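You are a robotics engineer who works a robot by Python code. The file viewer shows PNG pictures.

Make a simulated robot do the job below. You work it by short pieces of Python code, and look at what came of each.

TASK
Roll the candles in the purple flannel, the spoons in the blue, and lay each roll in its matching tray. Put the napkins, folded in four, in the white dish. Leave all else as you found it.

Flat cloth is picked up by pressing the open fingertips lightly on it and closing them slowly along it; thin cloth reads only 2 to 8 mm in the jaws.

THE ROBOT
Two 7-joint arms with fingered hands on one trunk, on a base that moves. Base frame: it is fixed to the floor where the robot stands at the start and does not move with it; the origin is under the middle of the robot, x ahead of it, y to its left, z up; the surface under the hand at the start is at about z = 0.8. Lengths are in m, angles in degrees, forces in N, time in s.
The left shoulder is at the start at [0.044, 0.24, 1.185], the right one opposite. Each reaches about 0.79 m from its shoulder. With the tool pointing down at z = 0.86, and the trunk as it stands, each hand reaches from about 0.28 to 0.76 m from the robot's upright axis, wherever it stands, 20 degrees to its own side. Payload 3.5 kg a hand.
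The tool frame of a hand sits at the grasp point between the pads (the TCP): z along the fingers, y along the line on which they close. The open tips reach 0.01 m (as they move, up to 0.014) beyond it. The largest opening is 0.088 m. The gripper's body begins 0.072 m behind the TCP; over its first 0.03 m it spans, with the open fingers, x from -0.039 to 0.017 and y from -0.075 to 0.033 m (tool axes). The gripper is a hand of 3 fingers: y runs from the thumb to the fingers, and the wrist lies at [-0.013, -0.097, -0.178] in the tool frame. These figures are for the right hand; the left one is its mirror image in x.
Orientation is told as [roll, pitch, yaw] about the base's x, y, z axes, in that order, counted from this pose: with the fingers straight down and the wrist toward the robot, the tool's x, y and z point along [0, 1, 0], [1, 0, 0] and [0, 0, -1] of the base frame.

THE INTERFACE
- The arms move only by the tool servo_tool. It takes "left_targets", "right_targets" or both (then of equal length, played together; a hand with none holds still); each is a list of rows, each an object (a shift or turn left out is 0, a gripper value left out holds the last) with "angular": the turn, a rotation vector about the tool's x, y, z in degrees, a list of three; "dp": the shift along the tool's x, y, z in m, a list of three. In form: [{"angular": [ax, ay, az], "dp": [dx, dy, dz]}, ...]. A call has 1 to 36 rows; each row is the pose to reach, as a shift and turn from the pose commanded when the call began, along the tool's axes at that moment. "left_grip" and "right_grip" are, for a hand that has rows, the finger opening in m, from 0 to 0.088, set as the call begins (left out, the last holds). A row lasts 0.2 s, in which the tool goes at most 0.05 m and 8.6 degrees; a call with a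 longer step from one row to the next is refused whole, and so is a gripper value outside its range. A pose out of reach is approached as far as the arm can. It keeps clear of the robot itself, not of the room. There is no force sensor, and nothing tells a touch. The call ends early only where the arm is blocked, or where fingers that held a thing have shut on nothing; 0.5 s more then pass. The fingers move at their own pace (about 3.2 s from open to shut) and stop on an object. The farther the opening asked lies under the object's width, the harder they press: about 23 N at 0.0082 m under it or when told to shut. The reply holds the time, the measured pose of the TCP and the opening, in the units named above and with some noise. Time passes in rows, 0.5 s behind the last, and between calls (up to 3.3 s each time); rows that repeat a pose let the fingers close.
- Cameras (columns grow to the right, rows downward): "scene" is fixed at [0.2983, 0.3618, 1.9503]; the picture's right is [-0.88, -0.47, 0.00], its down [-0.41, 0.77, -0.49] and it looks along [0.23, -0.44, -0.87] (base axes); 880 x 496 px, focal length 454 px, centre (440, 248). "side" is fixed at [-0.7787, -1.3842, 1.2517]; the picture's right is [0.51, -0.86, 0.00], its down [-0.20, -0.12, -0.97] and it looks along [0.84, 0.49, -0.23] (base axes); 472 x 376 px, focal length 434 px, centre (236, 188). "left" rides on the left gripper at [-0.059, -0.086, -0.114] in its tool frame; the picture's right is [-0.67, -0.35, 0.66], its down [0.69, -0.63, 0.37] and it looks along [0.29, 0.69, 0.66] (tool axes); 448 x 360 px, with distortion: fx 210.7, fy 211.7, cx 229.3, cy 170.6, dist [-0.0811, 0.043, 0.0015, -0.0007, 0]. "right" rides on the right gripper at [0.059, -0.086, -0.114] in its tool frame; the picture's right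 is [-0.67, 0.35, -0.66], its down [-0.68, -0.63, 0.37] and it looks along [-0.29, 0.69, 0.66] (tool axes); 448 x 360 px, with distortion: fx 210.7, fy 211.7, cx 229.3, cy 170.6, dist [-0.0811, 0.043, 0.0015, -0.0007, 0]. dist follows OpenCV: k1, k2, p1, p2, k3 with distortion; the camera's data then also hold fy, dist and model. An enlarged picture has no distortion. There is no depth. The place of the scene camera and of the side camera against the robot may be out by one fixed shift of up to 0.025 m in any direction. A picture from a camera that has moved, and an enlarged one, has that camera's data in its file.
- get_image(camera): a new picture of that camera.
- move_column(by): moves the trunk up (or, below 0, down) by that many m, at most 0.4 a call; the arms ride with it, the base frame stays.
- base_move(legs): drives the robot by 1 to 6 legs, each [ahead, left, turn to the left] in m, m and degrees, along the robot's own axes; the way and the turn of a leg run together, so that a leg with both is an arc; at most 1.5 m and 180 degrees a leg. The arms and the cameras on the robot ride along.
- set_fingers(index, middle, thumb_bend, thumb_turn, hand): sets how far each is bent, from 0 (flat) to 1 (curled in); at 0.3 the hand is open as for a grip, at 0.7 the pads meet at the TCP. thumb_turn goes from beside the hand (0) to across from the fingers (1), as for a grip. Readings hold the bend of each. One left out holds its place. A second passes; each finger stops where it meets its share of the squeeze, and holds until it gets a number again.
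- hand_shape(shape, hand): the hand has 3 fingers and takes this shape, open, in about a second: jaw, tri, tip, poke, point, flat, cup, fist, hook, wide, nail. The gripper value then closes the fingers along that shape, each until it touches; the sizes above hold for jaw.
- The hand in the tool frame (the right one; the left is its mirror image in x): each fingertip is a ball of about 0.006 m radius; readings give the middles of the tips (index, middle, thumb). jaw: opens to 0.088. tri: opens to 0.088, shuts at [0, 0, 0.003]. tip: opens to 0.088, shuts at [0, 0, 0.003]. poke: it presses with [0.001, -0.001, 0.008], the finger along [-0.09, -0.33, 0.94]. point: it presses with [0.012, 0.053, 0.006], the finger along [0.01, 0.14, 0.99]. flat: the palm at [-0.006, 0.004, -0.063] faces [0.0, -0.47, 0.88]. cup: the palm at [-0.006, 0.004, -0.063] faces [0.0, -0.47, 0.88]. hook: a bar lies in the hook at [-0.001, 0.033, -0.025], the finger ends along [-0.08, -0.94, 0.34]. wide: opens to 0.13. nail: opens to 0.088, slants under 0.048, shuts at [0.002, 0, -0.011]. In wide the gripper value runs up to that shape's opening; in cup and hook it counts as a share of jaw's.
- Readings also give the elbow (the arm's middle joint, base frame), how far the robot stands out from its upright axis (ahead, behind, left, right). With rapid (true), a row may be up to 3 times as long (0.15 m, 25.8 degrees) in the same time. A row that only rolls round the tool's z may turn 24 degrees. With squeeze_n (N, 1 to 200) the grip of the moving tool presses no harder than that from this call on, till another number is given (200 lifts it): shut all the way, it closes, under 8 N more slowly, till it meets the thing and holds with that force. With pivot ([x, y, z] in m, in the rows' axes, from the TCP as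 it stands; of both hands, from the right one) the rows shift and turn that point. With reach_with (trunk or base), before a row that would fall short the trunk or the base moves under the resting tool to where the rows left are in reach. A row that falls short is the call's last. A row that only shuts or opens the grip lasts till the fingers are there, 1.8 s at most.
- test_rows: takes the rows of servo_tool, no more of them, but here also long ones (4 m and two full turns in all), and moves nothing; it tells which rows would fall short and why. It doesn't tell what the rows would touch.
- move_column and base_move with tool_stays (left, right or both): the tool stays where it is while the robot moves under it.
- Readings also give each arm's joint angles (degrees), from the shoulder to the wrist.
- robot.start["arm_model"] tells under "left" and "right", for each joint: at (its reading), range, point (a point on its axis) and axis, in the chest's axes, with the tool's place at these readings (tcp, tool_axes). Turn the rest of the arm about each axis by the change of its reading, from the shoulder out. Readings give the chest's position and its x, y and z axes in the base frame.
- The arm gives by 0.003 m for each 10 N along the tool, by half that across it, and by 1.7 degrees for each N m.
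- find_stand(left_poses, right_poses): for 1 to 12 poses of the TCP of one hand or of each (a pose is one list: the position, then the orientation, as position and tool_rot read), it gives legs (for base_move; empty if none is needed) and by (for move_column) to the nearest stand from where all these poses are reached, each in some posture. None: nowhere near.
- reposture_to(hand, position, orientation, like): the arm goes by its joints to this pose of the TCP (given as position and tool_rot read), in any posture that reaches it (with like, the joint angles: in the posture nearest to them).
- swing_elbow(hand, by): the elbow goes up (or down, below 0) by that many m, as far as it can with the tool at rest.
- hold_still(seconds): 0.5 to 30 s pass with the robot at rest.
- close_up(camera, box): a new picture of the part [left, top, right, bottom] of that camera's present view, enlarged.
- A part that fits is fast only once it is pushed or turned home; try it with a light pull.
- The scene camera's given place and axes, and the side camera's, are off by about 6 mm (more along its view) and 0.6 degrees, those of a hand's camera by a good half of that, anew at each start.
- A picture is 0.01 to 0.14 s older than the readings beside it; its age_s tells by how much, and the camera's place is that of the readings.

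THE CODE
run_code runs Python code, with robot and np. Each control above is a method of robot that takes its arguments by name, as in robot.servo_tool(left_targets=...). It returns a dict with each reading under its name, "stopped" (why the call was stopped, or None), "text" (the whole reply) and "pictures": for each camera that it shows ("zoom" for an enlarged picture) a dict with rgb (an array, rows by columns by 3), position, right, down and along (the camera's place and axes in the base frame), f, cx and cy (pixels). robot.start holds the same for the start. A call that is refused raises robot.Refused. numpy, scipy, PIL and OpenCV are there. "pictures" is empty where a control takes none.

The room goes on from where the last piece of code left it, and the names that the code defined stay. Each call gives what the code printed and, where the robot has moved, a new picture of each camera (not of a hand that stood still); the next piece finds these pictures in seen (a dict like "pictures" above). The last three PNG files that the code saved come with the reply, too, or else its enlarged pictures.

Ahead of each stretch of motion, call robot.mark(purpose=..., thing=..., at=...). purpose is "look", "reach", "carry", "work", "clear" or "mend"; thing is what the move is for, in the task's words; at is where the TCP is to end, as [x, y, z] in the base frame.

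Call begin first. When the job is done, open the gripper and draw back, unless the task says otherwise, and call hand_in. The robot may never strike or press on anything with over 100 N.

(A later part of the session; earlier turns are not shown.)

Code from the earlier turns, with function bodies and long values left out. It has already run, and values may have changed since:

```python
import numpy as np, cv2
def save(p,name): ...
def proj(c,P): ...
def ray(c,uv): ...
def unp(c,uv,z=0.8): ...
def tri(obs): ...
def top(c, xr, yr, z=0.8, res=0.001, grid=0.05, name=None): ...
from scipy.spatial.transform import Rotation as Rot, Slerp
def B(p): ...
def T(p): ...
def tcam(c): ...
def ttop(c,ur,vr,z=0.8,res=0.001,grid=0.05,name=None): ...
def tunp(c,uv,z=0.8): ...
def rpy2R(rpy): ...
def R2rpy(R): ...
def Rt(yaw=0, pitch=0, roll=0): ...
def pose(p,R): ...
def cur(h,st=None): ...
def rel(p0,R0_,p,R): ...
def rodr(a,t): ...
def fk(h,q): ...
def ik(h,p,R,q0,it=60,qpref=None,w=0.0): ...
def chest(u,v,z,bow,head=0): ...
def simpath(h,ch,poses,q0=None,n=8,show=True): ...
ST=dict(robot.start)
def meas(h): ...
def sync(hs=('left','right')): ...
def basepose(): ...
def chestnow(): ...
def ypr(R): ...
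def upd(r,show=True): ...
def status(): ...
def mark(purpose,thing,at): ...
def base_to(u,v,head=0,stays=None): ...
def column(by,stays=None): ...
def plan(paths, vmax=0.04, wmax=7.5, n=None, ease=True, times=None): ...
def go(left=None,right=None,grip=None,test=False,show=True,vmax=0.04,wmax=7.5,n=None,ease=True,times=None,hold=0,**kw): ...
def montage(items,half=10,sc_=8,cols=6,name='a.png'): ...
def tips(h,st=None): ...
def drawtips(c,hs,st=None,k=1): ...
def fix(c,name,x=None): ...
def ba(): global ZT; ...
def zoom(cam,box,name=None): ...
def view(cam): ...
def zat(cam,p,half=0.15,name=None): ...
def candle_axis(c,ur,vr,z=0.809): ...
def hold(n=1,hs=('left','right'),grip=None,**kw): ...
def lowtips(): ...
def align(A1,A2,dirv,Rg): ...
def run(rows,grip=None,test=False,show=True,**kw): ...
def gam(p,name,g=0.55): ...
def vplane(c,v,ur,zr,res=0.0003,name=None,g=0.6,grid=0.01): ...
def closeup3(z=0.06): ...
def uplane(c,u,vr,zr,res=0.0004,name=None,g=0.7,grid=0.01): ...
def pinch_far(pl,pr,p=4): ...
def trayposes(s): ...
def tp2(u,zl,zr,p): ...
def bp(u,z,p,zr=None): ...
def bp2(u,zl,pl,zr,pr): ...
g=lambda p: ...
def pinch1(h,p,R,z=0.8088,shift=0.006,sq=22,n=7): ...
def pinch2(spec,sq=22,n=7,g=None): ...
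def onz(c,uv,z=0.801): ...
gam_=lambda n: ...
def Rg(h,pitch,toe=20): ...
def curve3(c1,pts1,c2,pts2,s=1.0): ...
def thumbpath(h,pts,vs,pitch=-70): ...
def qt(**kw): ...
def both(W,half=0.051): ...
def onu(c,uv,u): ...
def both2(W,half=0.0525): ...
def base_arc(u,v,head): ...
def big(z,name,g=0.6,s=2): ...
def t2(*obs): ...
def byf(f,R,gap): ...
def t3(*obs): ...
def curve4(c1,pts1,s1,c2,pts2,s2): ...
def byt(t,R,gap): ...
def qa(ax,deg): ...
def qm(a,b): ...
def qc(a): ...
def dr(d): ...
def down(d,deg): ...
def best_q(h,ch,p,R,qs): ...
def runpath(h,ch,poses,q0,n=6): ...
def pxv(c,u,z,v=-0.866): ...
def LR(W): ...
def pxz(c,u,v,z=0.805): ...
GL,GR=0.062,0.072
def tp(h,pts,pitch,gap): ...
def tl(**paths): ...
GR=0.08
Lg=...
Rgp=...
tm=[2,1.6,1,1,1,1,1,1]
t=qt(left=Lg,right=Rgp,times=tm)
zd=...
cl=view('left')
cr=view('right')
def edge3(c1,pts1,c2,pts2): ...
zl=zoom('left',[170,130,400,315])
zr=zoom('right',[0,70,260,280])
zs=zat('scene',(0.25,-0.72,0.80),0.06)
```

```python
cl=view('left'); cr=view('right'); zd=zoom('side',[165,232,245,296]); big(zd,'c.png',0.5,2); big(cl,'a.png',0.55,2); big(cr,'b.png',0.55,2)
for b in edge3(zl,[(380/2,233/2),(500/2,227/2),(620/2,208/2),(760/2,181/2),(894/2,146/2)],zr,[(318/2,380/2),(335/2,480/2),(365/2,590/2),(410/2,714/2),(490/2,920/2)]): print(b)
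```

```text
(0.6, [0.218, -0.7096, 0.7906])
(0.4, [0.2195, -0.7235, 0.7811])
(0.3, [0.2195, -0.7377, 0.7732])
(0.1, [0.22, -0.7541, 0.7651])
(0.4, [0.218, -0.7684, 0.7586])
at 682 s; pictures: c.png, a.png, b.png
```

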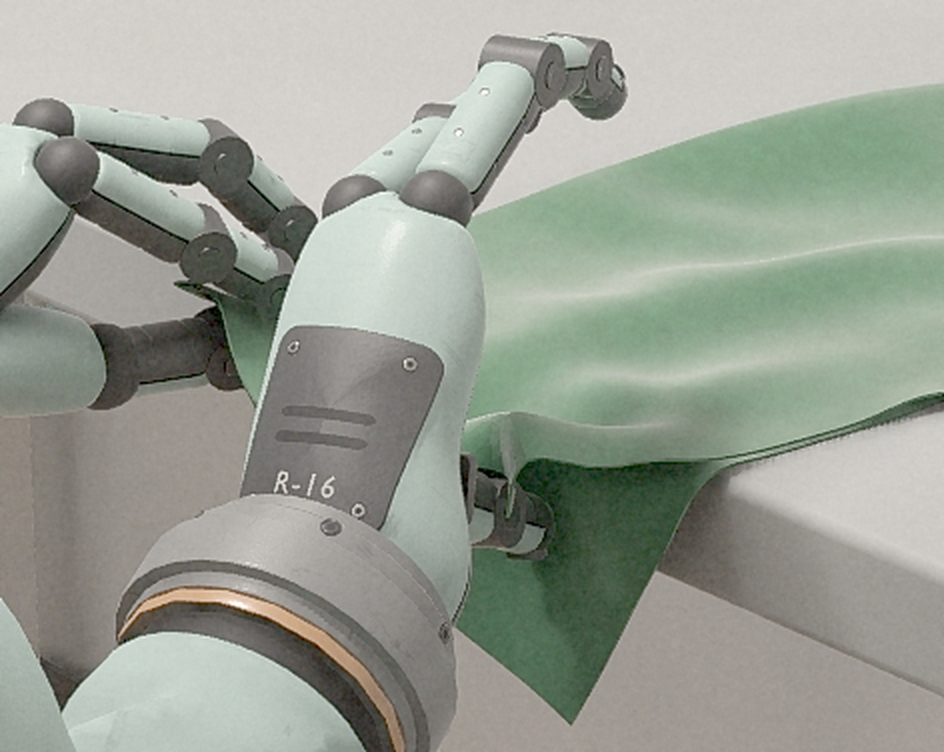

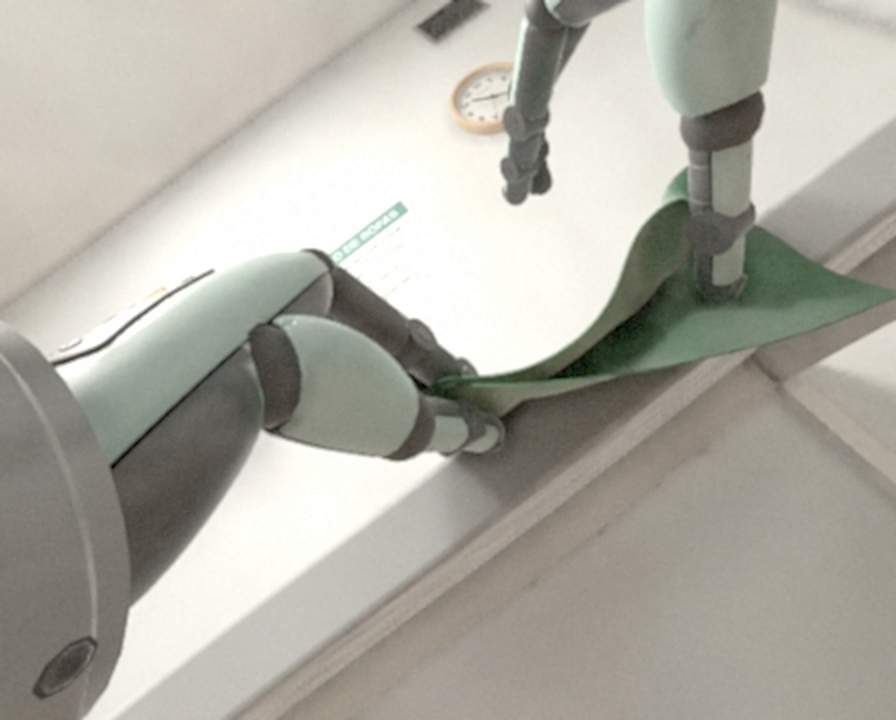

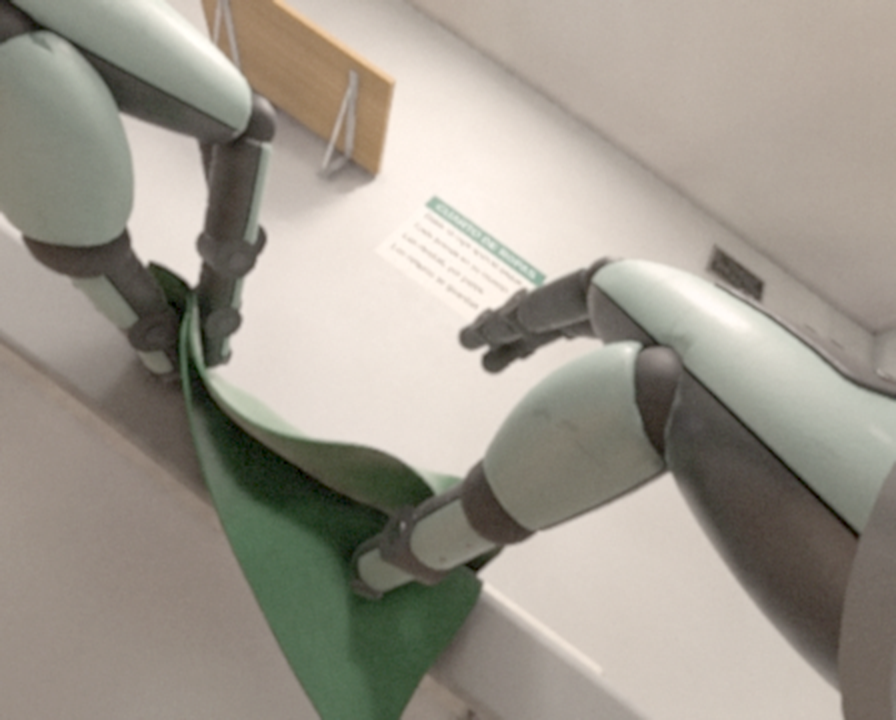

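```python
GR=0.075
pts=[(0.212,-0.778,0.778),(0.198,-0.776,0.758),(0.206,-0.773,0.741),(0.23,-0.769,0.738),(0.253,-0.767,0.744),(0.253,-0.768,0.757),(0.249,-0.772,0.769),(0.243,-0.776,0.781),(0.239,-0.778,0.789)]
Rgp=[byt(p,Rg('right',pi),GR) for p,pi in zip(pts,[-75,-76,-78,-79,-79,-79,-78,-76,-75])]
tm=[1.3,1.2,1,1.1,1.2,1,1,1,1]
t=qt(right=Rgp,times=tm); print(t)
if 'every' in t:
    mark('mend','green napkin',tuple(Rgp[-1][0]))
    r=go(right=Rgp,times=tm,grip=GR)
    print(T(tips('right')).round(3))
    cl=view('left'); cr=view('right'); zd=zoom('side',[165,232,245,296]); big(zd,'c.png',0.5,2); big(cl,'a.png',0.55,2); big(cr,'b.png',0.55,2)
```

```text
every row is in reach
t 684.4 base [-0.281 -0.734  0.15 ] chest [-0.271 -0.738  1.155] bow 7.7 out [0.56, 0.26, 0.41, 0.4]
  left [ 0.2503 -0.6872  0.8043] ypr [-19.7 -70.1  -0.2] dev [-0.2  0.8  0.3] gap 0.0 bend [0.7, 0.7, 0.7, 1.0] q [51, 31, -93, 80, -49, -89, 162] elb [-0.01 -0.4   0.96]
  right [ 0.2488 -0.7727  0.8328] ypr [ 26.2 -74.7  -6.6] dev [0.5 0.6 0.5] gap 0.075 bend [0.36, 0.36, 0.36, 0.98] q [27, 23, -55, 82, -94, -57, 149] elb [-0.11 -1.06  0.88]
[[ 0.26  -0.762  0.873]
 [ 0.265 -0.775  0.875]
 [ 0.241 -0.777  0.789]]
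at 684 s; pictures: scene, right, side, c.png, a.png, b.png
```

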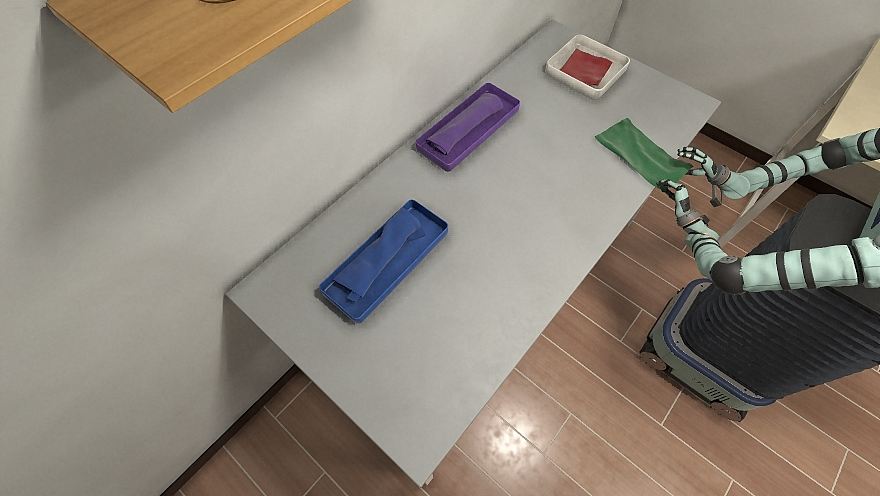

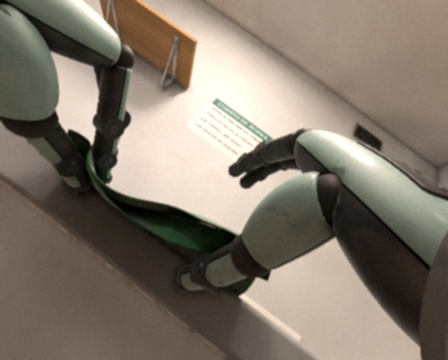

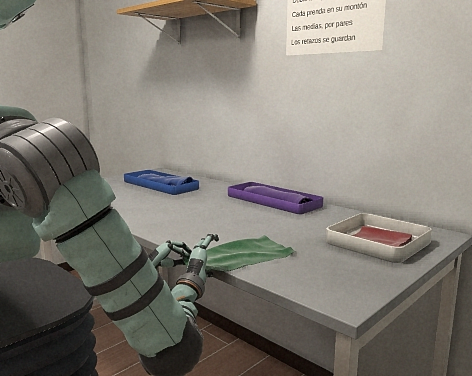

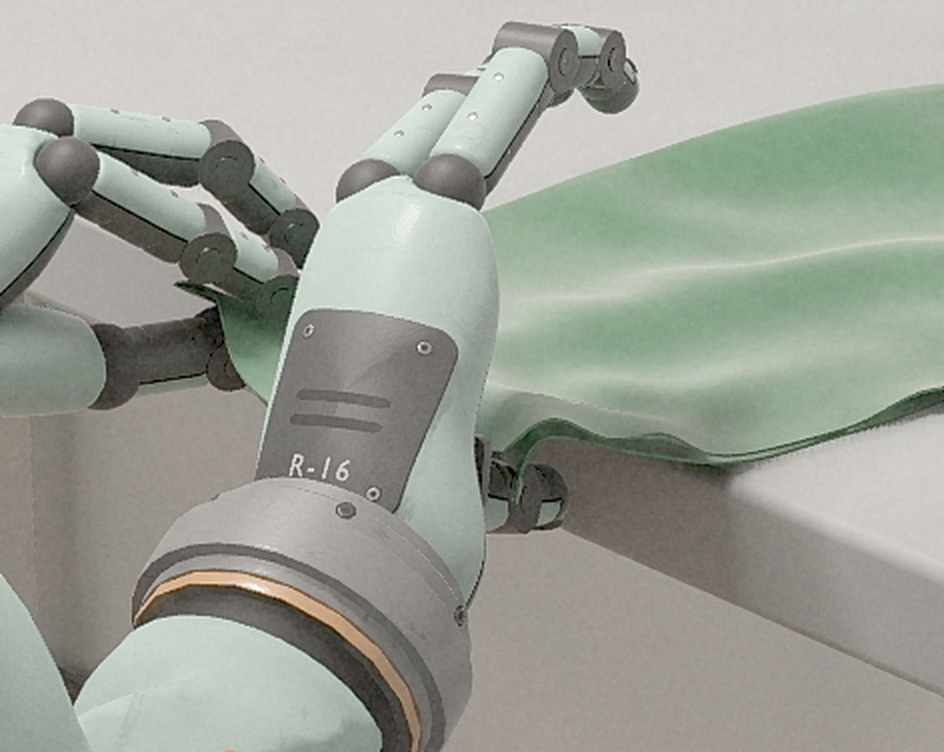

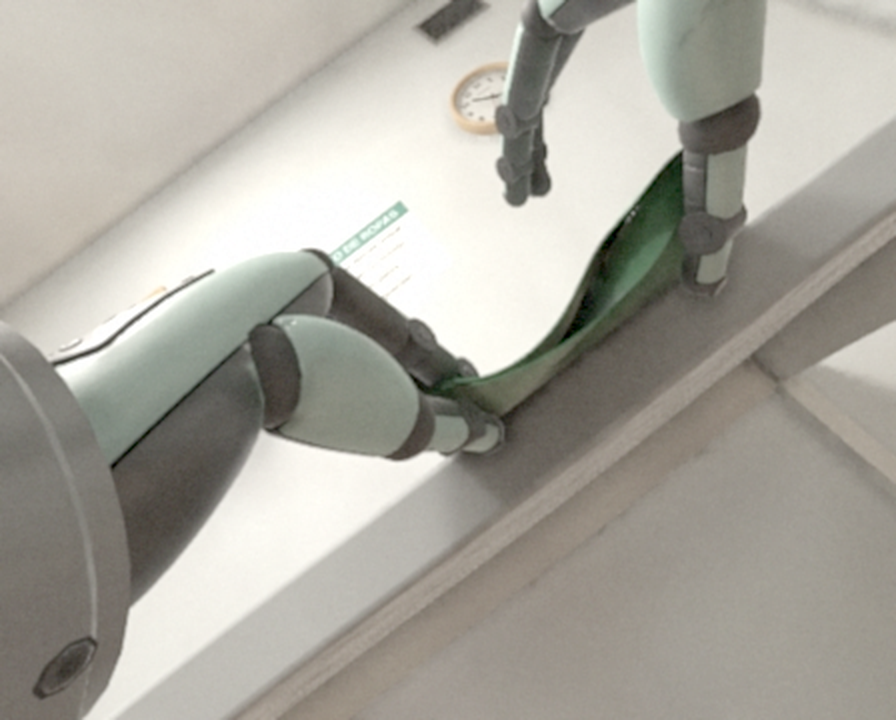

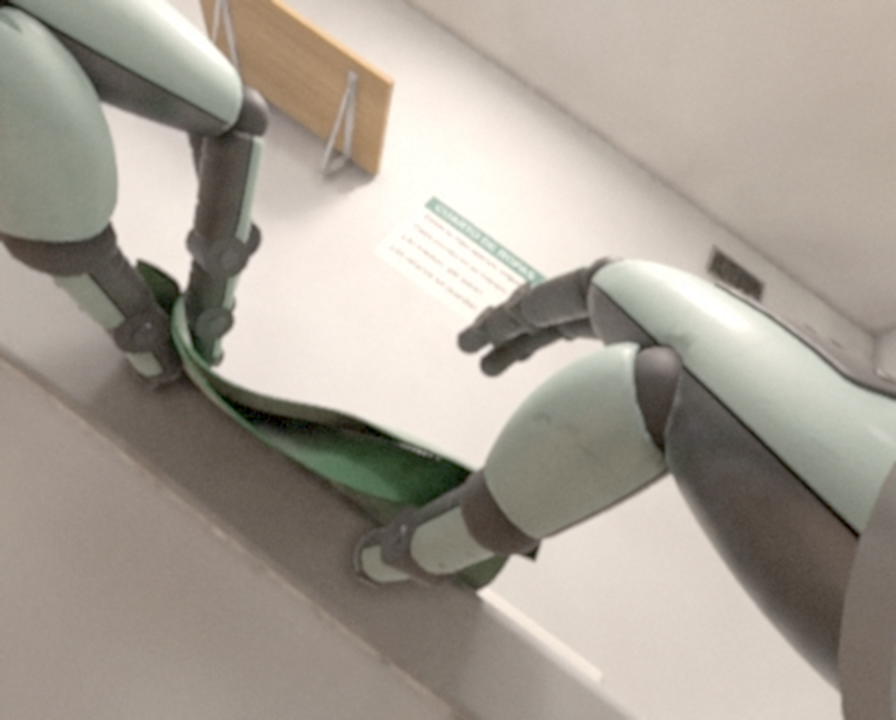

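```python
mark('reach','green napkin',(0.233,-0.779,0.805))
r=go(right=[((0.2385,-0.776,0.8185),Rg('right',-73)),((0.233,-0.779,0.805),Rg('right',-71))],grip=0.0,n=13,ease=False,times=[1,1],hold=2,squeeze_n=18)
print(T(tips('right')).round(3))
zl=zoom('left',[200,60,420,240]); big(zl,'a.png',0.55,2)
zr=zoom('right',[100,110,320,290]); big(zr,'b.png',0.55,2)
zs=zat('scene',(0.25,-0.74,0.80),0.075); gam(zs,'c.png',0.7)
```

```text
t 687.9 base [-0.281 -0.734  0.15 ] chest [-0.272 -0.738  1.155] bow 7.7 out [0.55, 0.26, 0.41, 0.4]
  left [ 0.2503 -0.6872  0.8043] ypr [-19.7 -70.1  -0.1] dev [-0.2  0.8  0.3] gap 0.0 bend [0.7, 0.7, 0.7, 1.0] q [51, 31, -93, 80, -49, -89, 162] elb [-0.01 -0.4   0.96]
  right [ 0.2329 -0.7784  0.8051] ypr [ 21.  -71.   -1.3] dev [-0.1  0.6  0.1] gap 0.0 bend [0.7, 0.71, 0.7, 1.0] q [24, 23, -55, 82, -93, -56, 149] elb [-0.12 -1.06  0.88]
[[ 0.235 -0.772  0.806]
 [ 0.24  -0.785  0.806]
 [ 0.233 -0.779  0.796]]
at 688 s; pictures: scene, right, side, a.png, b.png, c.png
```

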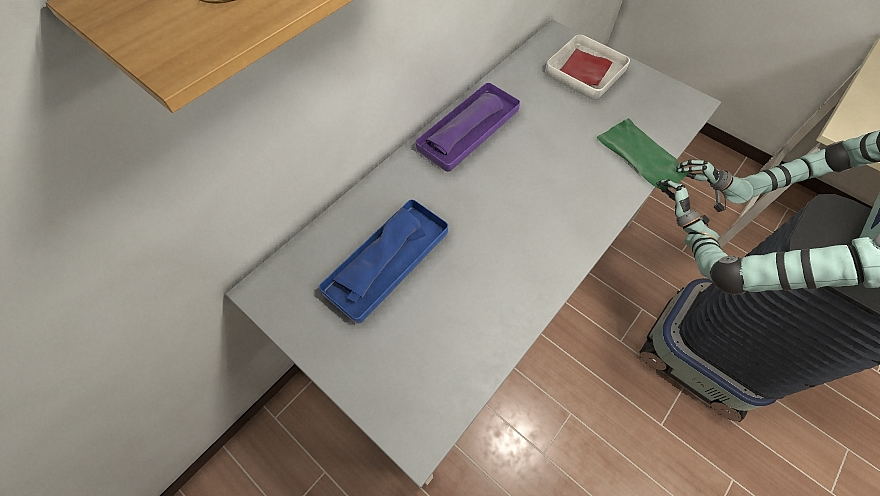

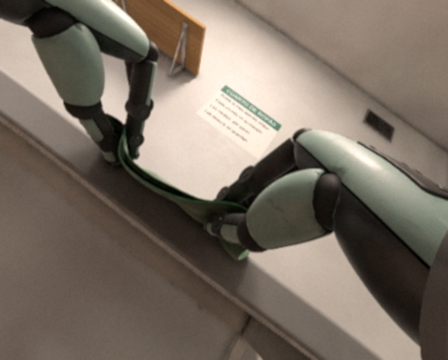

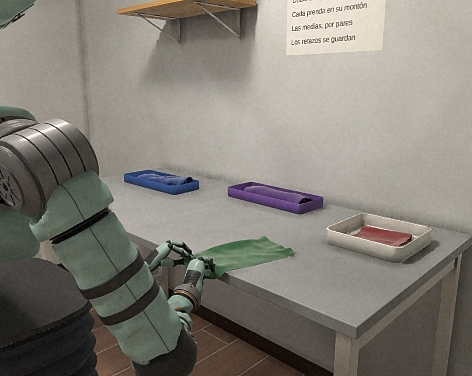

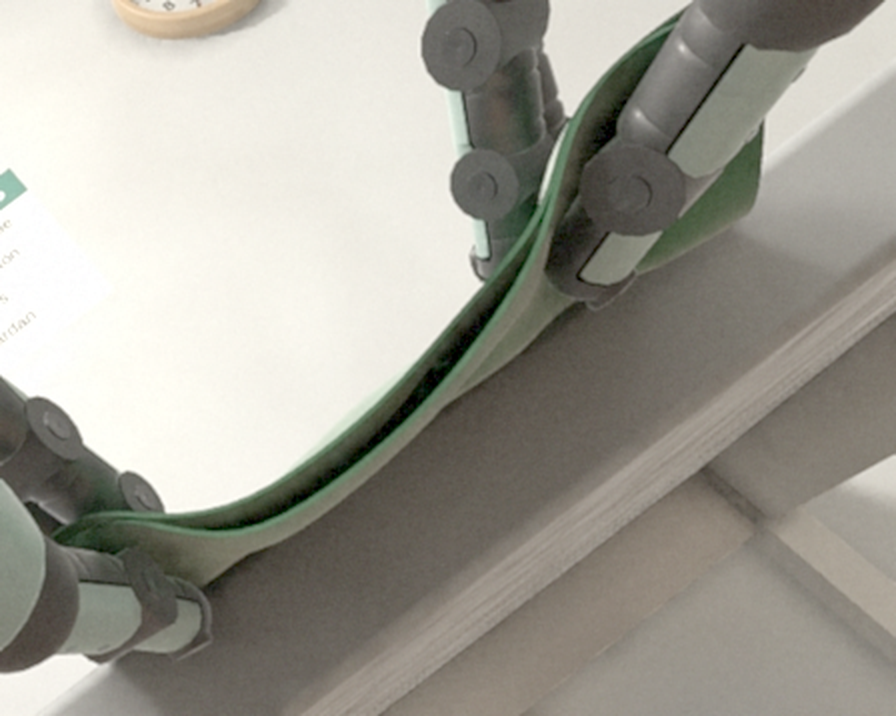

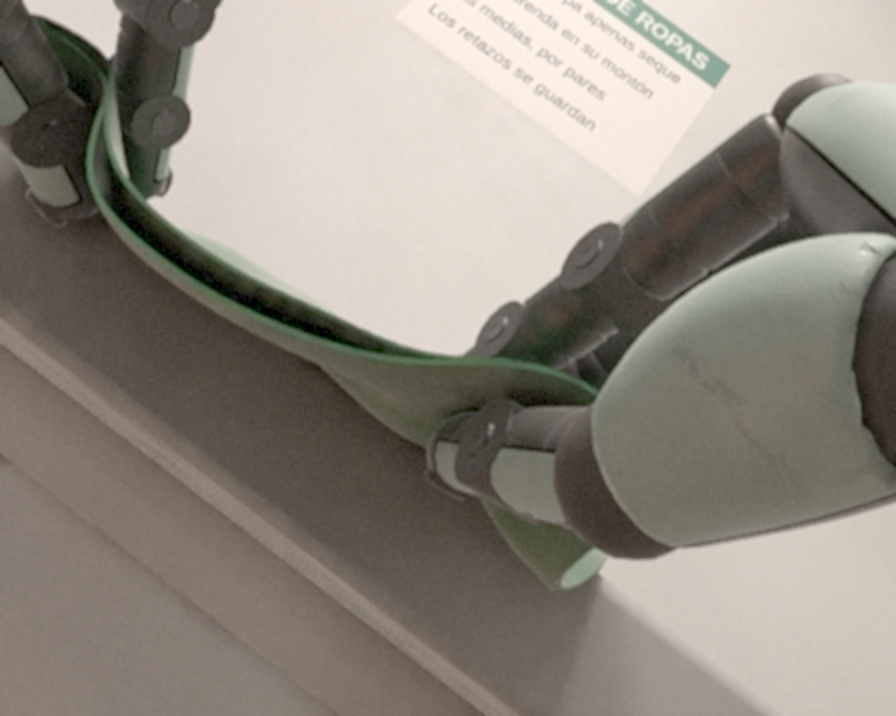

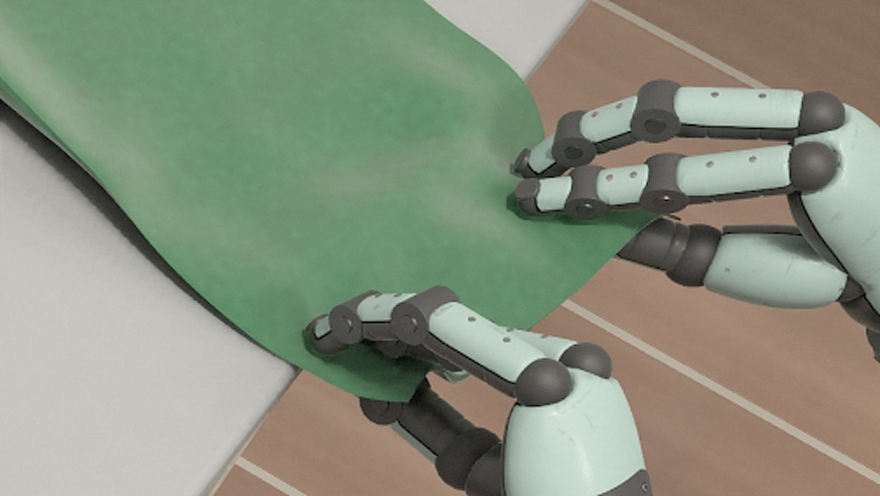

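```python
def to_now(paths,bt):
    u0,v0_,h0=basepose(); Z=Rot.from_euler('z',h0-bt[2],degrees=True).as_matrix()
    return {h:[(np.array([u0,v0_,0])+Z@(np.array(p,float)-np.array([bt[0],bt[1],0])),Z@R) for p,R in ps] for h,ps in paths.items()}
HF=0.047
DW=[(0.642,-0.998,1.09,-24,4),(0.695,-0.992,1.06,-27,6),(0.795,-0.982,0.95,-36,7),(0.735,-0.99,0.905,-29,8),(0.70,-0.997,0.85,-28,8)]
BT=(0.015,-0.95,-3)
D=to_now(both2(DW,HF),BT)
for name,W in [('straight',[(0.29,-0.738,0.89,-67,-6),(0.34,-0.745,1.0,-46,-2),(0.36,-0.75,1.15,-27,0)]),
               ('right',[(0.29,-0.755,0.89,-67,-8),(0.34,-0.79,1.0,-46,-4),(0.36,-0.79,1.15,-27,0)]),
               ('early',[(0.28,-0.738,0.87,-55,-6),(0.34,-0.75,0.99,-36,-2),(0.36,-0.76,1.15,-26,0)])]:
    P=both2(W,HF)
    print(name,qt(**P,vmax=0.035),'|',tl(left=P['left']+D['left'],right=P['right']+D['right']).split('\n')[0])
    simpath('right',chestnow(),P['right']+D['right'],ST['right_joint angles'])
simpath('left',chestnow(),P['left']+D['left'],ST['left_joint angles'])
```

```text
straight every row is in reach | every row is in reach
right [ 0.285 -0.785  0.89 ] q [ 27.  22. -44.  94. -71. -44. 118.] err 0.000 0.0 worst 0.000 elbow [-0.1  -1.06  0.89] wrist [ 0.09 -0.85  0.87]
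right [ 0.338 -0.792  1.   ] q [ 47.  32. -38. 105.   5. -56.  79.] err 0.000 0.0 worst 0.000 elbow [-0.01 -1.09  0.97] wrist [ 0.16 -0.87  1.05]
right [ 0.36  -0.797  1.15 ] q [ 74.  37. -31.  95.  59. -82.  73.] err 0.000 0.0 worst 0.000 elbow [ 0.07 -1.08  1.1 ] wrist [ 0.2  -0.88  1.25]
right [ 0.354 -0.794  1.09 ] q [ 68.  38. -32.  95.  62. -73.  64.] err 0.000 0.0 worst 0.000 elbow [ 0.05 -1.09  1.07] wrist [ 0.22 -0.89  1.2 ]
right [ 0.408 -0.784  1.06 ] q [ 69.  33. -34.  80.  58. -57.  48.] err 0.000 0.0 worst 0.000 elbow [ 0.06 -1.06  1.06] wrist [ 0.27 -0.89  1.16]
right [ 0.508 -0.769  0.95 ] q [ 82.   9. -22.  11. 109. -20. -55.] err 0.001 0.1 worst 0.001 elbow [ 0.08 -0.92  1.09] wrist [ 0.35 -0.88  1.03]
right [ 0.449 -0.78   0.905] q [ 82.   8. -13.   4. 103. -32. -53.] err 0.028 4.8 worst 0.028 elbow [ 0.08 -0.92  1.1 ] wrist [ 0.35 -0.9   1.  ]
right [ 0.415 -0.789  0.85 ] q [ 76.   7.   1.   4. 100. -34. -64.] err 0.039 6.6 worst 0.039 elbow [ 0.07 -0.94  1.06] wrist [ 0.33 -0.91  0.94]
right every row is in reach | every row is in reach
right [ 0.283 -0.802  0.89 ] q [ 26.  23. -43.  95. -70. -45. 118.] err 0.000 0.0 worst 0.000 elbow [-0.11 -1.06  0.89] wrist [ 0.09 -0.86  0.87]
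right [ 0.337 -0.837  1.   ] q [ 44.  38. -36. 108.   7. -55.  81.] err 0.000 0.0 worst 0.000 elbow [-0.02 -1.12  0.97] wrist [ 0.15 -0.9   1.05]
right [ 0.36  -0.837  1.15 ] q [ 74.  46. -34.  97.  64. -76.  72.] err 0.000 0.0 worst 0.000 elbow [ 0.05 -1.12  1.11] wrist [ 0.2  -0.92  1.25]
right [ 0.354 -0.794  1.09 ] q [ 70.  41. -37.  95.  62. -69.  66.] err 0.000 0.0 worst 0.000 elbow [ 0.05 -1.1   1.09] wrist [ 0.22 -0.89  1.2 ]
right [ 0.408 -0.784  1.06 ] q [ 71.  36. -39.  80.  59. -54.  51.] err 0.000 0.0 worst 0.000 elbow [ 0.06 -1.07  1.08] wrist [ 0.27 -0.89  1.16]
right [ 0.508 -0.769  0.95 ] q [ 82.   9. -26.  11. 112. -20. -55.] err 0.001 0.1 worst 0.001 elbow [ 0.08 -0.92  1.09] wrist [ 0.35 -0.88  1.03]
right [ 0.449 -0.78   0.905] q [ 82.   8. -16.   3. 107. -32. -53.] err 0.028 4.7 worst 0.028 elbow [ 0.08 -0.92  1.1 ] wrist [ 0.35 -0.9   1.  ]
right [ 0.415 -0.789  0.85 ] q [ 76.   7.  -1.   3. 102. -34. -64.] err 0.039 6.6 worst 0.039 elbow [ 0.07 -0.94  1.07] wrist [ 0.33 -0.91  0.94]
early every row is in reach | every row is in reach
right [ 0.275 -0.785  0.87 ] q [ 25.  22. -42.  99. -48. -44. 100.] err 0.000 0.0 worst 0.000 elbow [-0.11 -1.06  0.88] wrist [ 0.08 -0.85  0.89]
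right [ 0.338 -0.797  0.99 ] q [ 50.  33. -37. 104.  21. -63.  76.] err 0.000 0.0 worst 0.000 elbow [ 0.   -1.09  0.98] wrist [ 0.17 -0.87  1.07]
right [ 0.36  -0.807  1.15 ] q [ 73.  38. -29.  95.  61. -83.  72.] err 0.000 0.0 worst 0.000 elbow [ 0.06 -1.08  1.1 ] wrist [ 0.21 -0.89  1.26]
right [ 0.354 -0.794  1.09 ] q [ 67.  37. -31.  95.  61. -74.  63.] err 0.000 0.0 worst 0.000 elbow [ 0.05 -1.08  1.06] wrist [ 0.22 -0.89  1.2 ]
right [ 0.408 -0.784  1.06 ] q [ 68.  32. -32.  80.  58. -58.  48.] err 0.000 0.0 worst 0.000 elbow [ 0.06 -1.06  1.06] wrist [ 0.27 -0.89  1.16]
right [ 0.508 -0.769  0.95 ] q [ 82.   9. -22.  11. 108. -20. -55.] err 0.001 0.1 worst 0.001 elbow [ 0.08 -0.92  1.09] wrist [ 0.35 -0.88  1.03]
right [ 0.449 -0.78   0.905] q [ 82.   8. -12.   4. 103. -32. -53.] err 0.028 4.8 worst 0.028 elbow [ 0.08 -0.92  1.1 ] wrist [ 0.35 -0.9   1.  ]
right [ 0.415 -0.789  0.85 ] q [ 76.   7.   2.   4.  99. -34. -64.] err 0.039 6.6 worst 0.039 elbow [ 0.07 -0.94  1.06] wrist [ 0.33 -0.91  0.94]
left [ 0.285 -0.691  0.87 ] q [ 65.  43. -93.  97. -33. -69. 151.] err 0.000 0.0 worst 0.000 elbow [ 0.03 -0.36  1.04] wrist [ 0.11 -0.59  0.89]
left [ 0.342 -0.703  0.99 ] q [ 90.  49. -92. 102.  14. -55. 130.] err 0.000 0.0 worst 0.000 elbow [ 0.06 -0.37  1.17] wrist [ 0.18 -0.62  1.07]
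left [ 0.36  -0.713  1.15 ] q [118.  51. -98.  93.  62. -45. 105.] err 0.000 0.0 worst 0.000 elbow [ 0.04 -0.4   1.3 ] wrist [ 0.21 -0.63  1.26]
left [ 0.342 -0.7    1.09 ] q [113.  51. -99. 101.  55. -57. 122.] err 0.000 0.0 worst 0.000 elbow [ 0.05 -0.4   1.28] wrist [ 0.18 -0.64  1.2 ]
left [ 0.393 -0.692  1.06 ] q [108.  46. -99.  89.  46. -53. 122.] err 0.000 0.0 worst 0.000 elbow [ 0.07 -0.41  1.25] wrist [ 0.23 -0.64  1.16]
left [ 0.491 -0.676  0.95 ] q [ 90.  27. -97.  51.  12. -34. 129.] err 0.000 0.0 worst 0.000 elbow [ 0.09 -0.48  1.13] wrist [ 0.31 -0.63  1.03]
left [ 0.431 -0.688  0.905] q [ 87.  32. -96.  68.  20. -47. 131.] err 0.000 0.0 worst 0.000 elbow [ 0.08 -0.45  1.13] wrist [ 0.26 -0.64  1.  ]
left [ 0.397 -0.697  0.85 ] q [ 81.  30. -96.  71.  14. -52. 137.] err 0.000 0.0 worst 0.000 elbow [ 0.08 -0.45  1.09] wrist [ 0.23 -0.65  0.95]
at 688 s; pictures: scene, side
```

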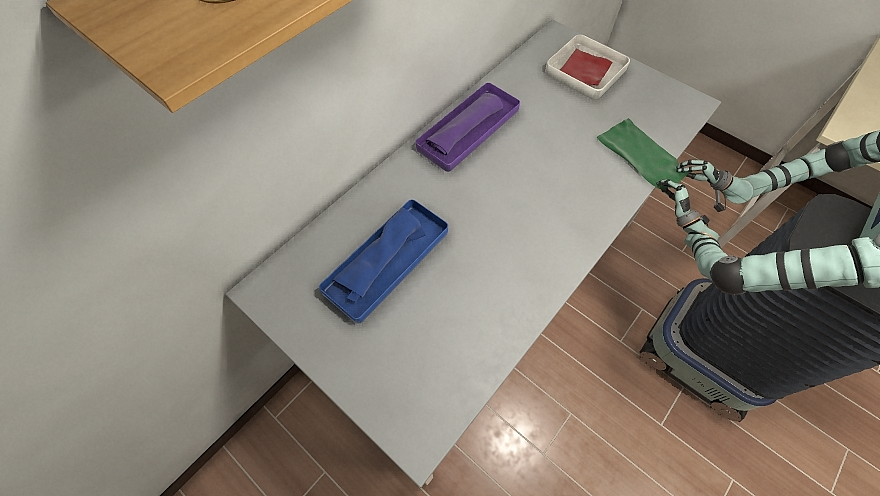

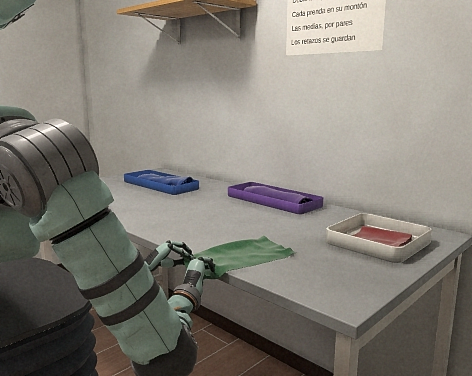

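```python
W=[(0.244,-0.734,0.83,-70,-10),(0.29,-0.738,0.90,-64,-6),(0.34,-0.745,1.0,-45,-2),(0.36,-0.75,1.145,-27,0)]
P=both2(W,HF); t=qt(**P,vmax=0.032); print(t)
if 'every' in t:
    mark('carry','green napkin',(0.36,-0.70,1.145))
    r=go(**P,vmax=0.032)
    zs=zat('scene',(0.37,-0.75,1.0),0.17); gam(zs,'a.png',0.7)
    zd=zat('side',(0.37,-0.75,1.0),0.19); big(zd,'b.png',0.5,2)
    zq=zat('scene',(0.711,-0.991,0.82),0.13); ttop(zq,(0.57,0.85),(-1.13,-0.85),0.815,0.0004,0.02,'c.png')
```

```text
every row is in reach
t 692.1 base [-0.281 -0.734  0.15 ] chest [-0.27  -0.738  1.154] bow 7.8 out [0.67, 0.26, 0.42, 0.41]
  left [ 0.3596 -0.7029  1.1451] ypr [ -7.7 -28.2 -15.1] dev [-0.4  0.1  0.1] gap 0.0 bend [0.7, 0.7, 0.7, 1.0] q [118, 53, -99, 96, 58, -45, 108] elb [ 0.04 -0.39  1.3 ]
  right [ 0.3603 -0.7959  1.1449] ypr [  7.8 -28.1  15.1] dev [ 0.3  1.1 -0.1] gap 0.0 bend [0.7, 0.72, 0.7, 1.0] q [73, 37, -30, 97, 59, -83, 74] elb [ 0.06 -1.07  1.09]
at 693 s; pictures: scene, right, left, side, a.png, b.png, c.png
```

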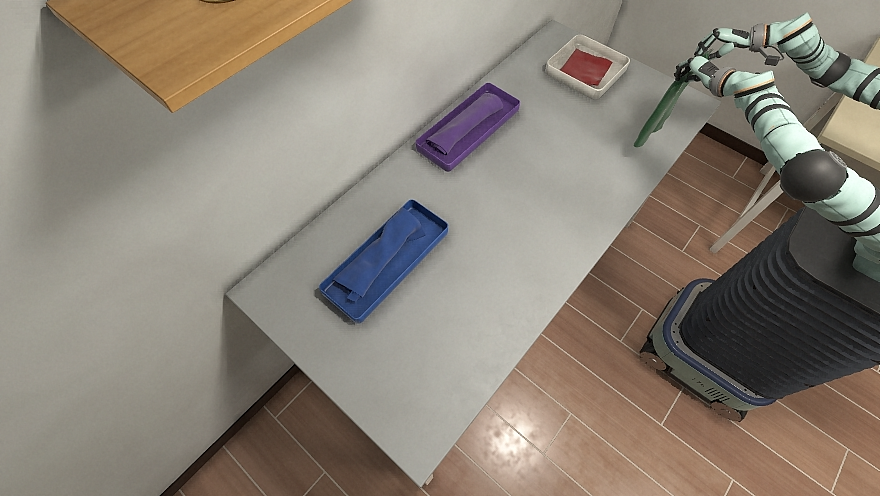

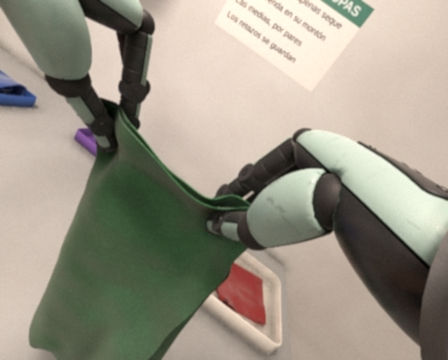

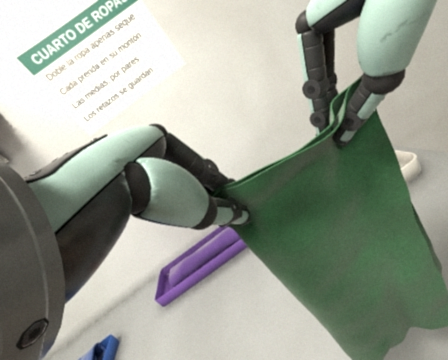

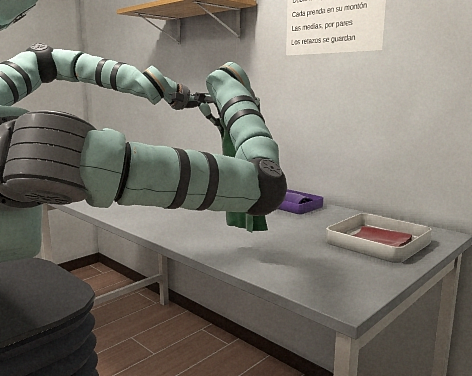

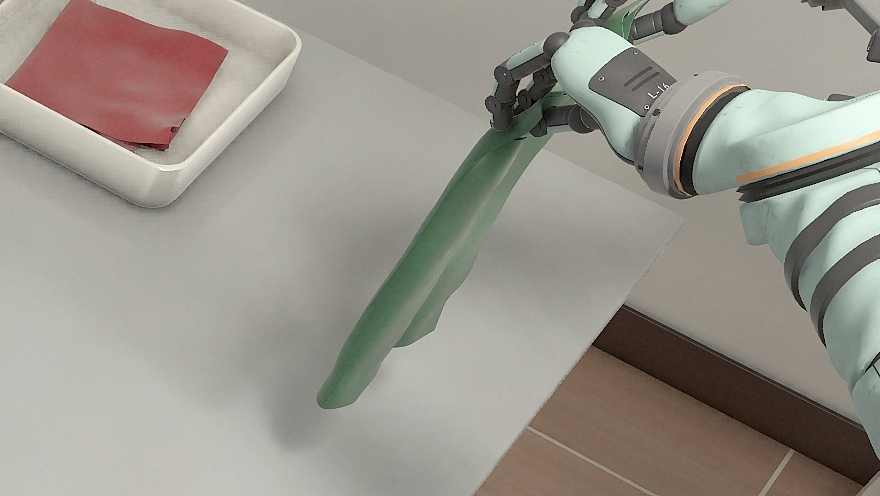

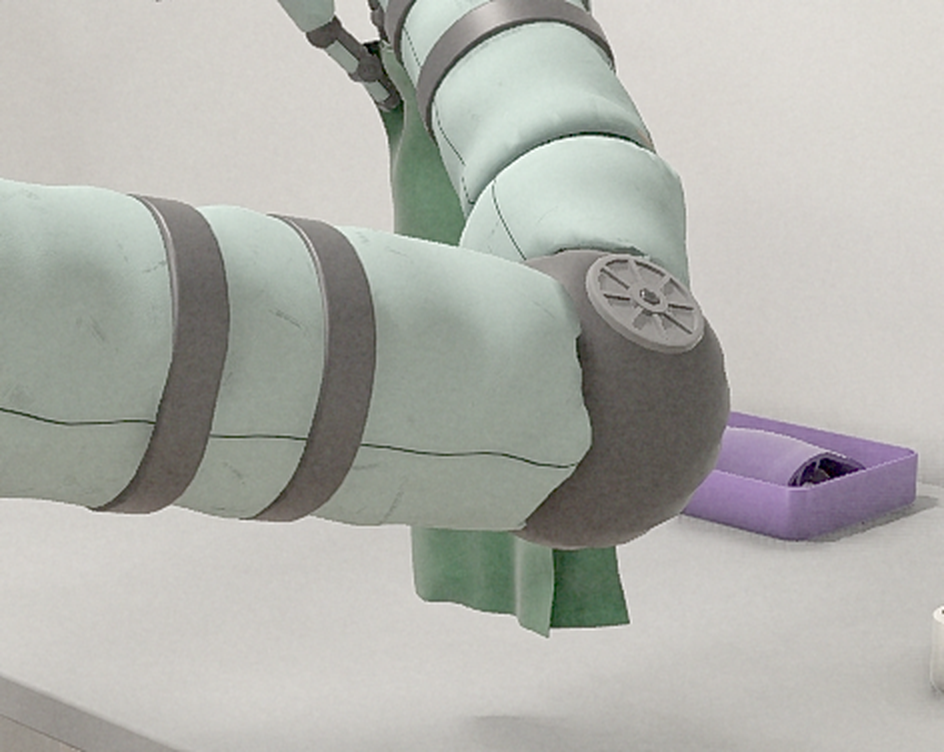

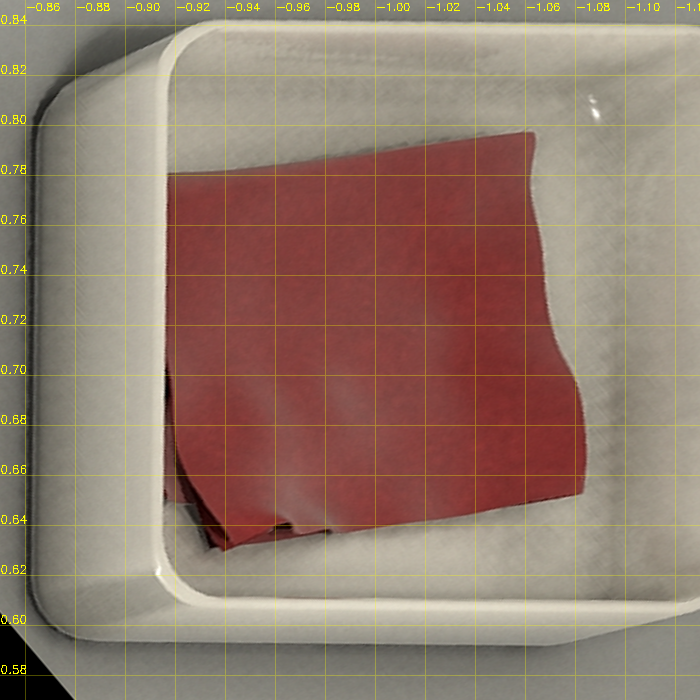

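```python
p,e=tri([(zs,(325,408)),(zd,(420/2,599/2))]); print('crease bottom',T(p).round(4),np.round(e,4))
p,e=tri([(zs,(435,329)),(zd,(549/2,637/2))]); print('near layer corner',T(p).round(4),np.round(e,4))
for z in (0.875,0.885,0.895): print('far layer corner',onz(zd,(629/2,623/2),z))
cl=view('left'); cr=view('right'); big(cl,'a.png',0.55,2); big(cr,'b.png',0.55,2)
zd2=zat('side',(0.711,-0.991,0.82),0.12); big(zd2,'c.png',0.6,2)
```

```text
crease bottom [ 0.3785 -0.7044  0.8693] [0.0012 0.0012]
near layer corner [ 0.3525 -0.8175  0.8811] [0.0003 0.0003]
far layer corner [ 0.4098 -0.8222  0.875 ]
far layer corner [ 0.3875 -0.8402  0.885 ]
far layer corner [ 0.3653 -0.8581  0.895 ]
at 693 s; pictures: a.png, b.png, c.png
```

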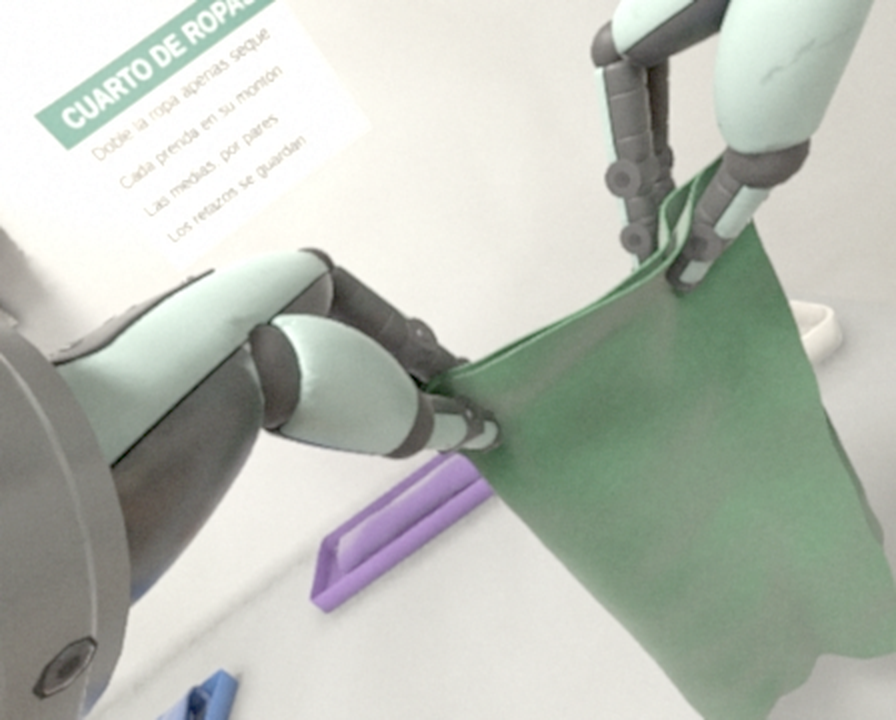

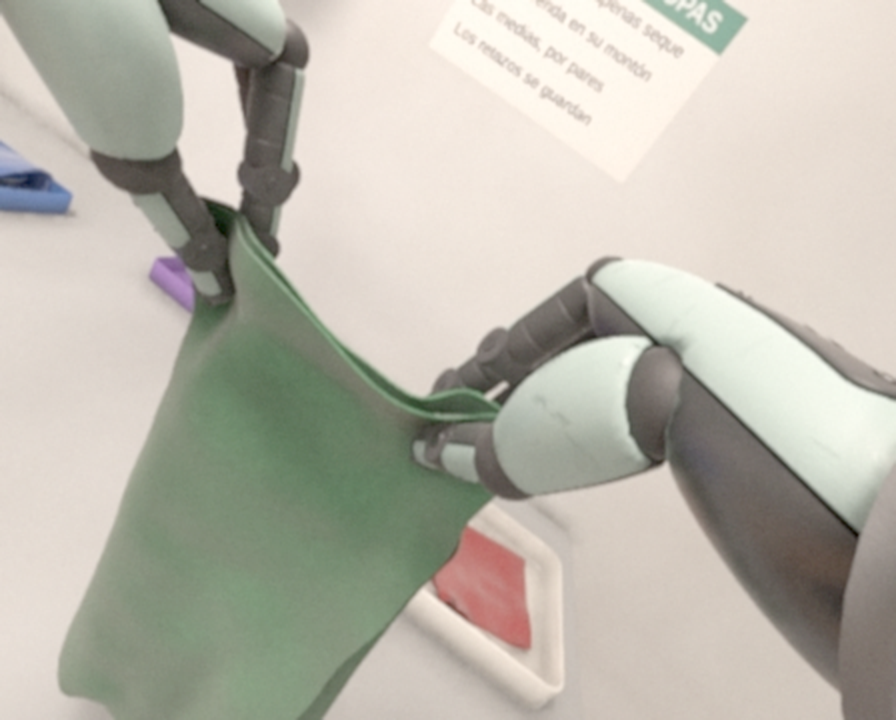

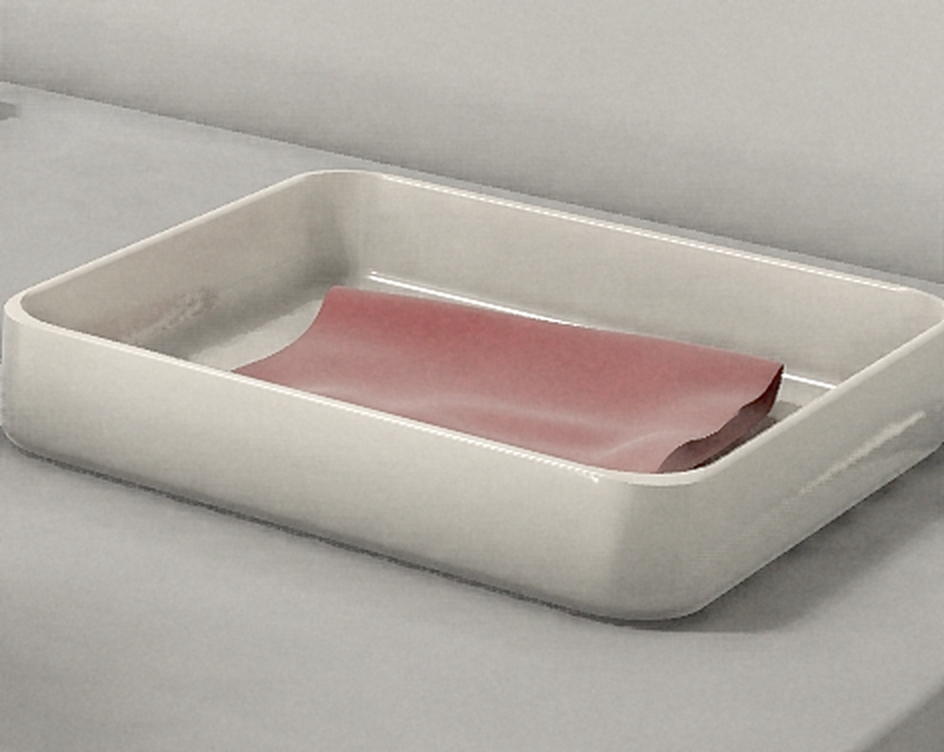

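```python
def both3(W,half=HF):
    P=both2([w[:5] for w in W],half)
    for h,s in(('left',1),('right',-1)):
        P[h]=[(p+np.array([0,0,s*w[5]/2]),R) for (p,R),w in zip(P[h],W)]
    return P
D1=[(0.634,-0.997,1.105,-25,3,0.008),(0.632,-0.995,1.088,-24,3,0.008),(0.653,-0.993,1.078,-25,3,0.008),(0.688,-0.99,1.067,-27,3,0.007),(0.728,-0.987,1.04,-30,3,0.006),(0.767,-0.984,0.994,-34,3,0.006),(0.79,-0.982,0.957,-37,3,0.006)]
D2=[(0.762,-0.986,0.94,-32,4,0.005),(0.728,-0.992,0.91,-29,6,0.003),(0.706,-0.997,0.877,-28,8,0.001),(0.695,-1.0,0.848,-28,9,0)]
BT=(0.004,-0.936,-5.5)
D=to_now(both3(D1+D2),BT)
print(tl(**D).split('\n')[0])
simpath('right',chestnow(),D['right'],ST['right_joint angles'])
```

```text
right hand would fall short: row 7 (row 7: the arm is stretched; short by 0.008 m and 1.0 degrees; another posture of the arm reaches the last pose; with reach_with the robot looks for a place from which the rows are in reach)
right [ 0.359 -0.779  1.101] q [ 70.  36. -32.  93.  62. -73.  62.] err 0.000 0.0 worst 0.000 elbow [ 0.06 -1.08  1.07] wrist [ 0.22 -0.88  1.21]
right [ 0.357 -0.777  1.084] q [ 68.  35. -32.  94.  61. -72.  62.] err 0.000 0.0 worst 0.000 elbow [ 0.06 -1.08  1.06] wrist [ 0.22 -0.88  1.2 ]
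right [ 0.378 -0.773  1.074] q [ 69.  33. -33.  88.  58. -67.  58.] err 0.000 0.0 worst 0.000 elbow [ 0.06 -1.06  1.06] wrist [ 0.24 -0.88  1.18]
right [ 0.412 -0.766  1.063] q [ 71.  30. -34.  78.  55. -58.  50.] err 0.000 0.0 worst 0.000 elbow [ 0.07 -1.04  1.06] wrist [ 0.27 -0.87  1.17]
right [ 0.452 -0.759  1.037] q [ 73.  25. -36.  64.  52. -45.  40.] err 0.000 0.0 worst 0.000 elbow [ 0.07 -1.02  1.07] wrist [ 0.31 -0.86  1.13]
right [ 0.49  -0.753  0.991] q [ 76.  19. -40.  44.  56. -25.  22.] err 0.000 0.0 worst 0.000 elbow [ 0.08 -0.98  1.07] wrist [ 0.34 -0.86  1.07]
right [ 0.513 -0.748  0.954] q [ 83.   7. -24.  11. 107. -15. -53.] err 0.003 0.4 worst 0.003 elbow [ 0.08 -0.91  1.1 ] wrist [ 0.35 -0.85  1.03]
right [ 0.486 -0.755  0.937] q [ 86.   6. -21.   3. 107. -23. -52.] err 0.011 1.4 worst 0.011 elbow [ 0.08 -0.9   1.11] wrist [ 0.35 -0.86  1.03]
right [ 0.455 -0.764  0.908] q [ 83.   6. -12.   3. 100. -30. -51.] err 0.025 4.0 worst 0.025 elbow [ 0.08 -0.92  1.1 ] wrist [ 0.35 -0.88  1.  ]
right [ 0.435 -0.771  0.876] q [ 80.   6.  -1.   3.  96. -34. -58.] err 0.028 4.9 worst 0.028 elbow [ 0.08 -0.93  1.08] wrist [ 0.34 -0.89  0.97]
right [ 0.425 -0.775  0.848] q [ 76.   6.   5.   3.  96. -35. -66.] err 0.027 4.6 worst 0.028 elbow [ 0.07 -0.93  1.07] wrist [ 0.33 -0.9   0.94]
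at 693 s; pictures: scene, side
```

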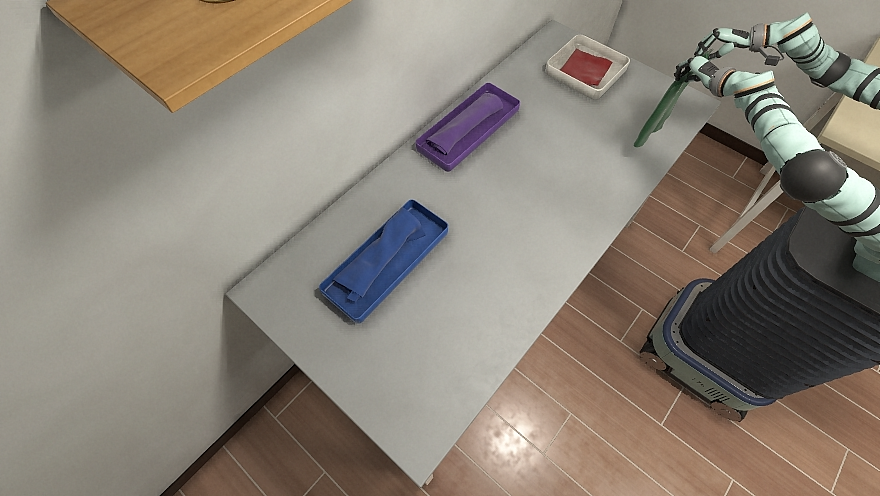

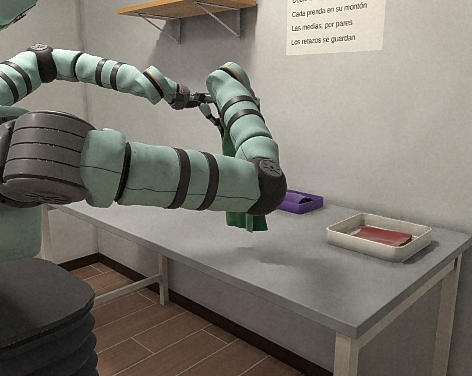

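```python
zb=zoom('scene',[610,200,880,440]); gam(zb,'a.png',0.6)
ttop(zb,(-0.62,0.12),(-1.12,-0.36),0.10,0.001,0.05,'b.png')
for BT in[(0.004,-0.936,-3),(0.008,-0.936,-4),(0.004,-0.936,-1),(0.015,-0.936,-5.5)]:
    D=to_now(both3(D1+D2),BT); print(BT,tl(**D).split('\n')[0][:120])
```

```text
(0.004, -0.936, -3) every row is in reach
(0.008, -0.936, -4) every row is in reach
(0.004, -0.936, -1) every row is in reach
(0.015, -0.936, -5.5) every row is in reach
at 693 s; pictures: scene, side, a.png, b.png
```

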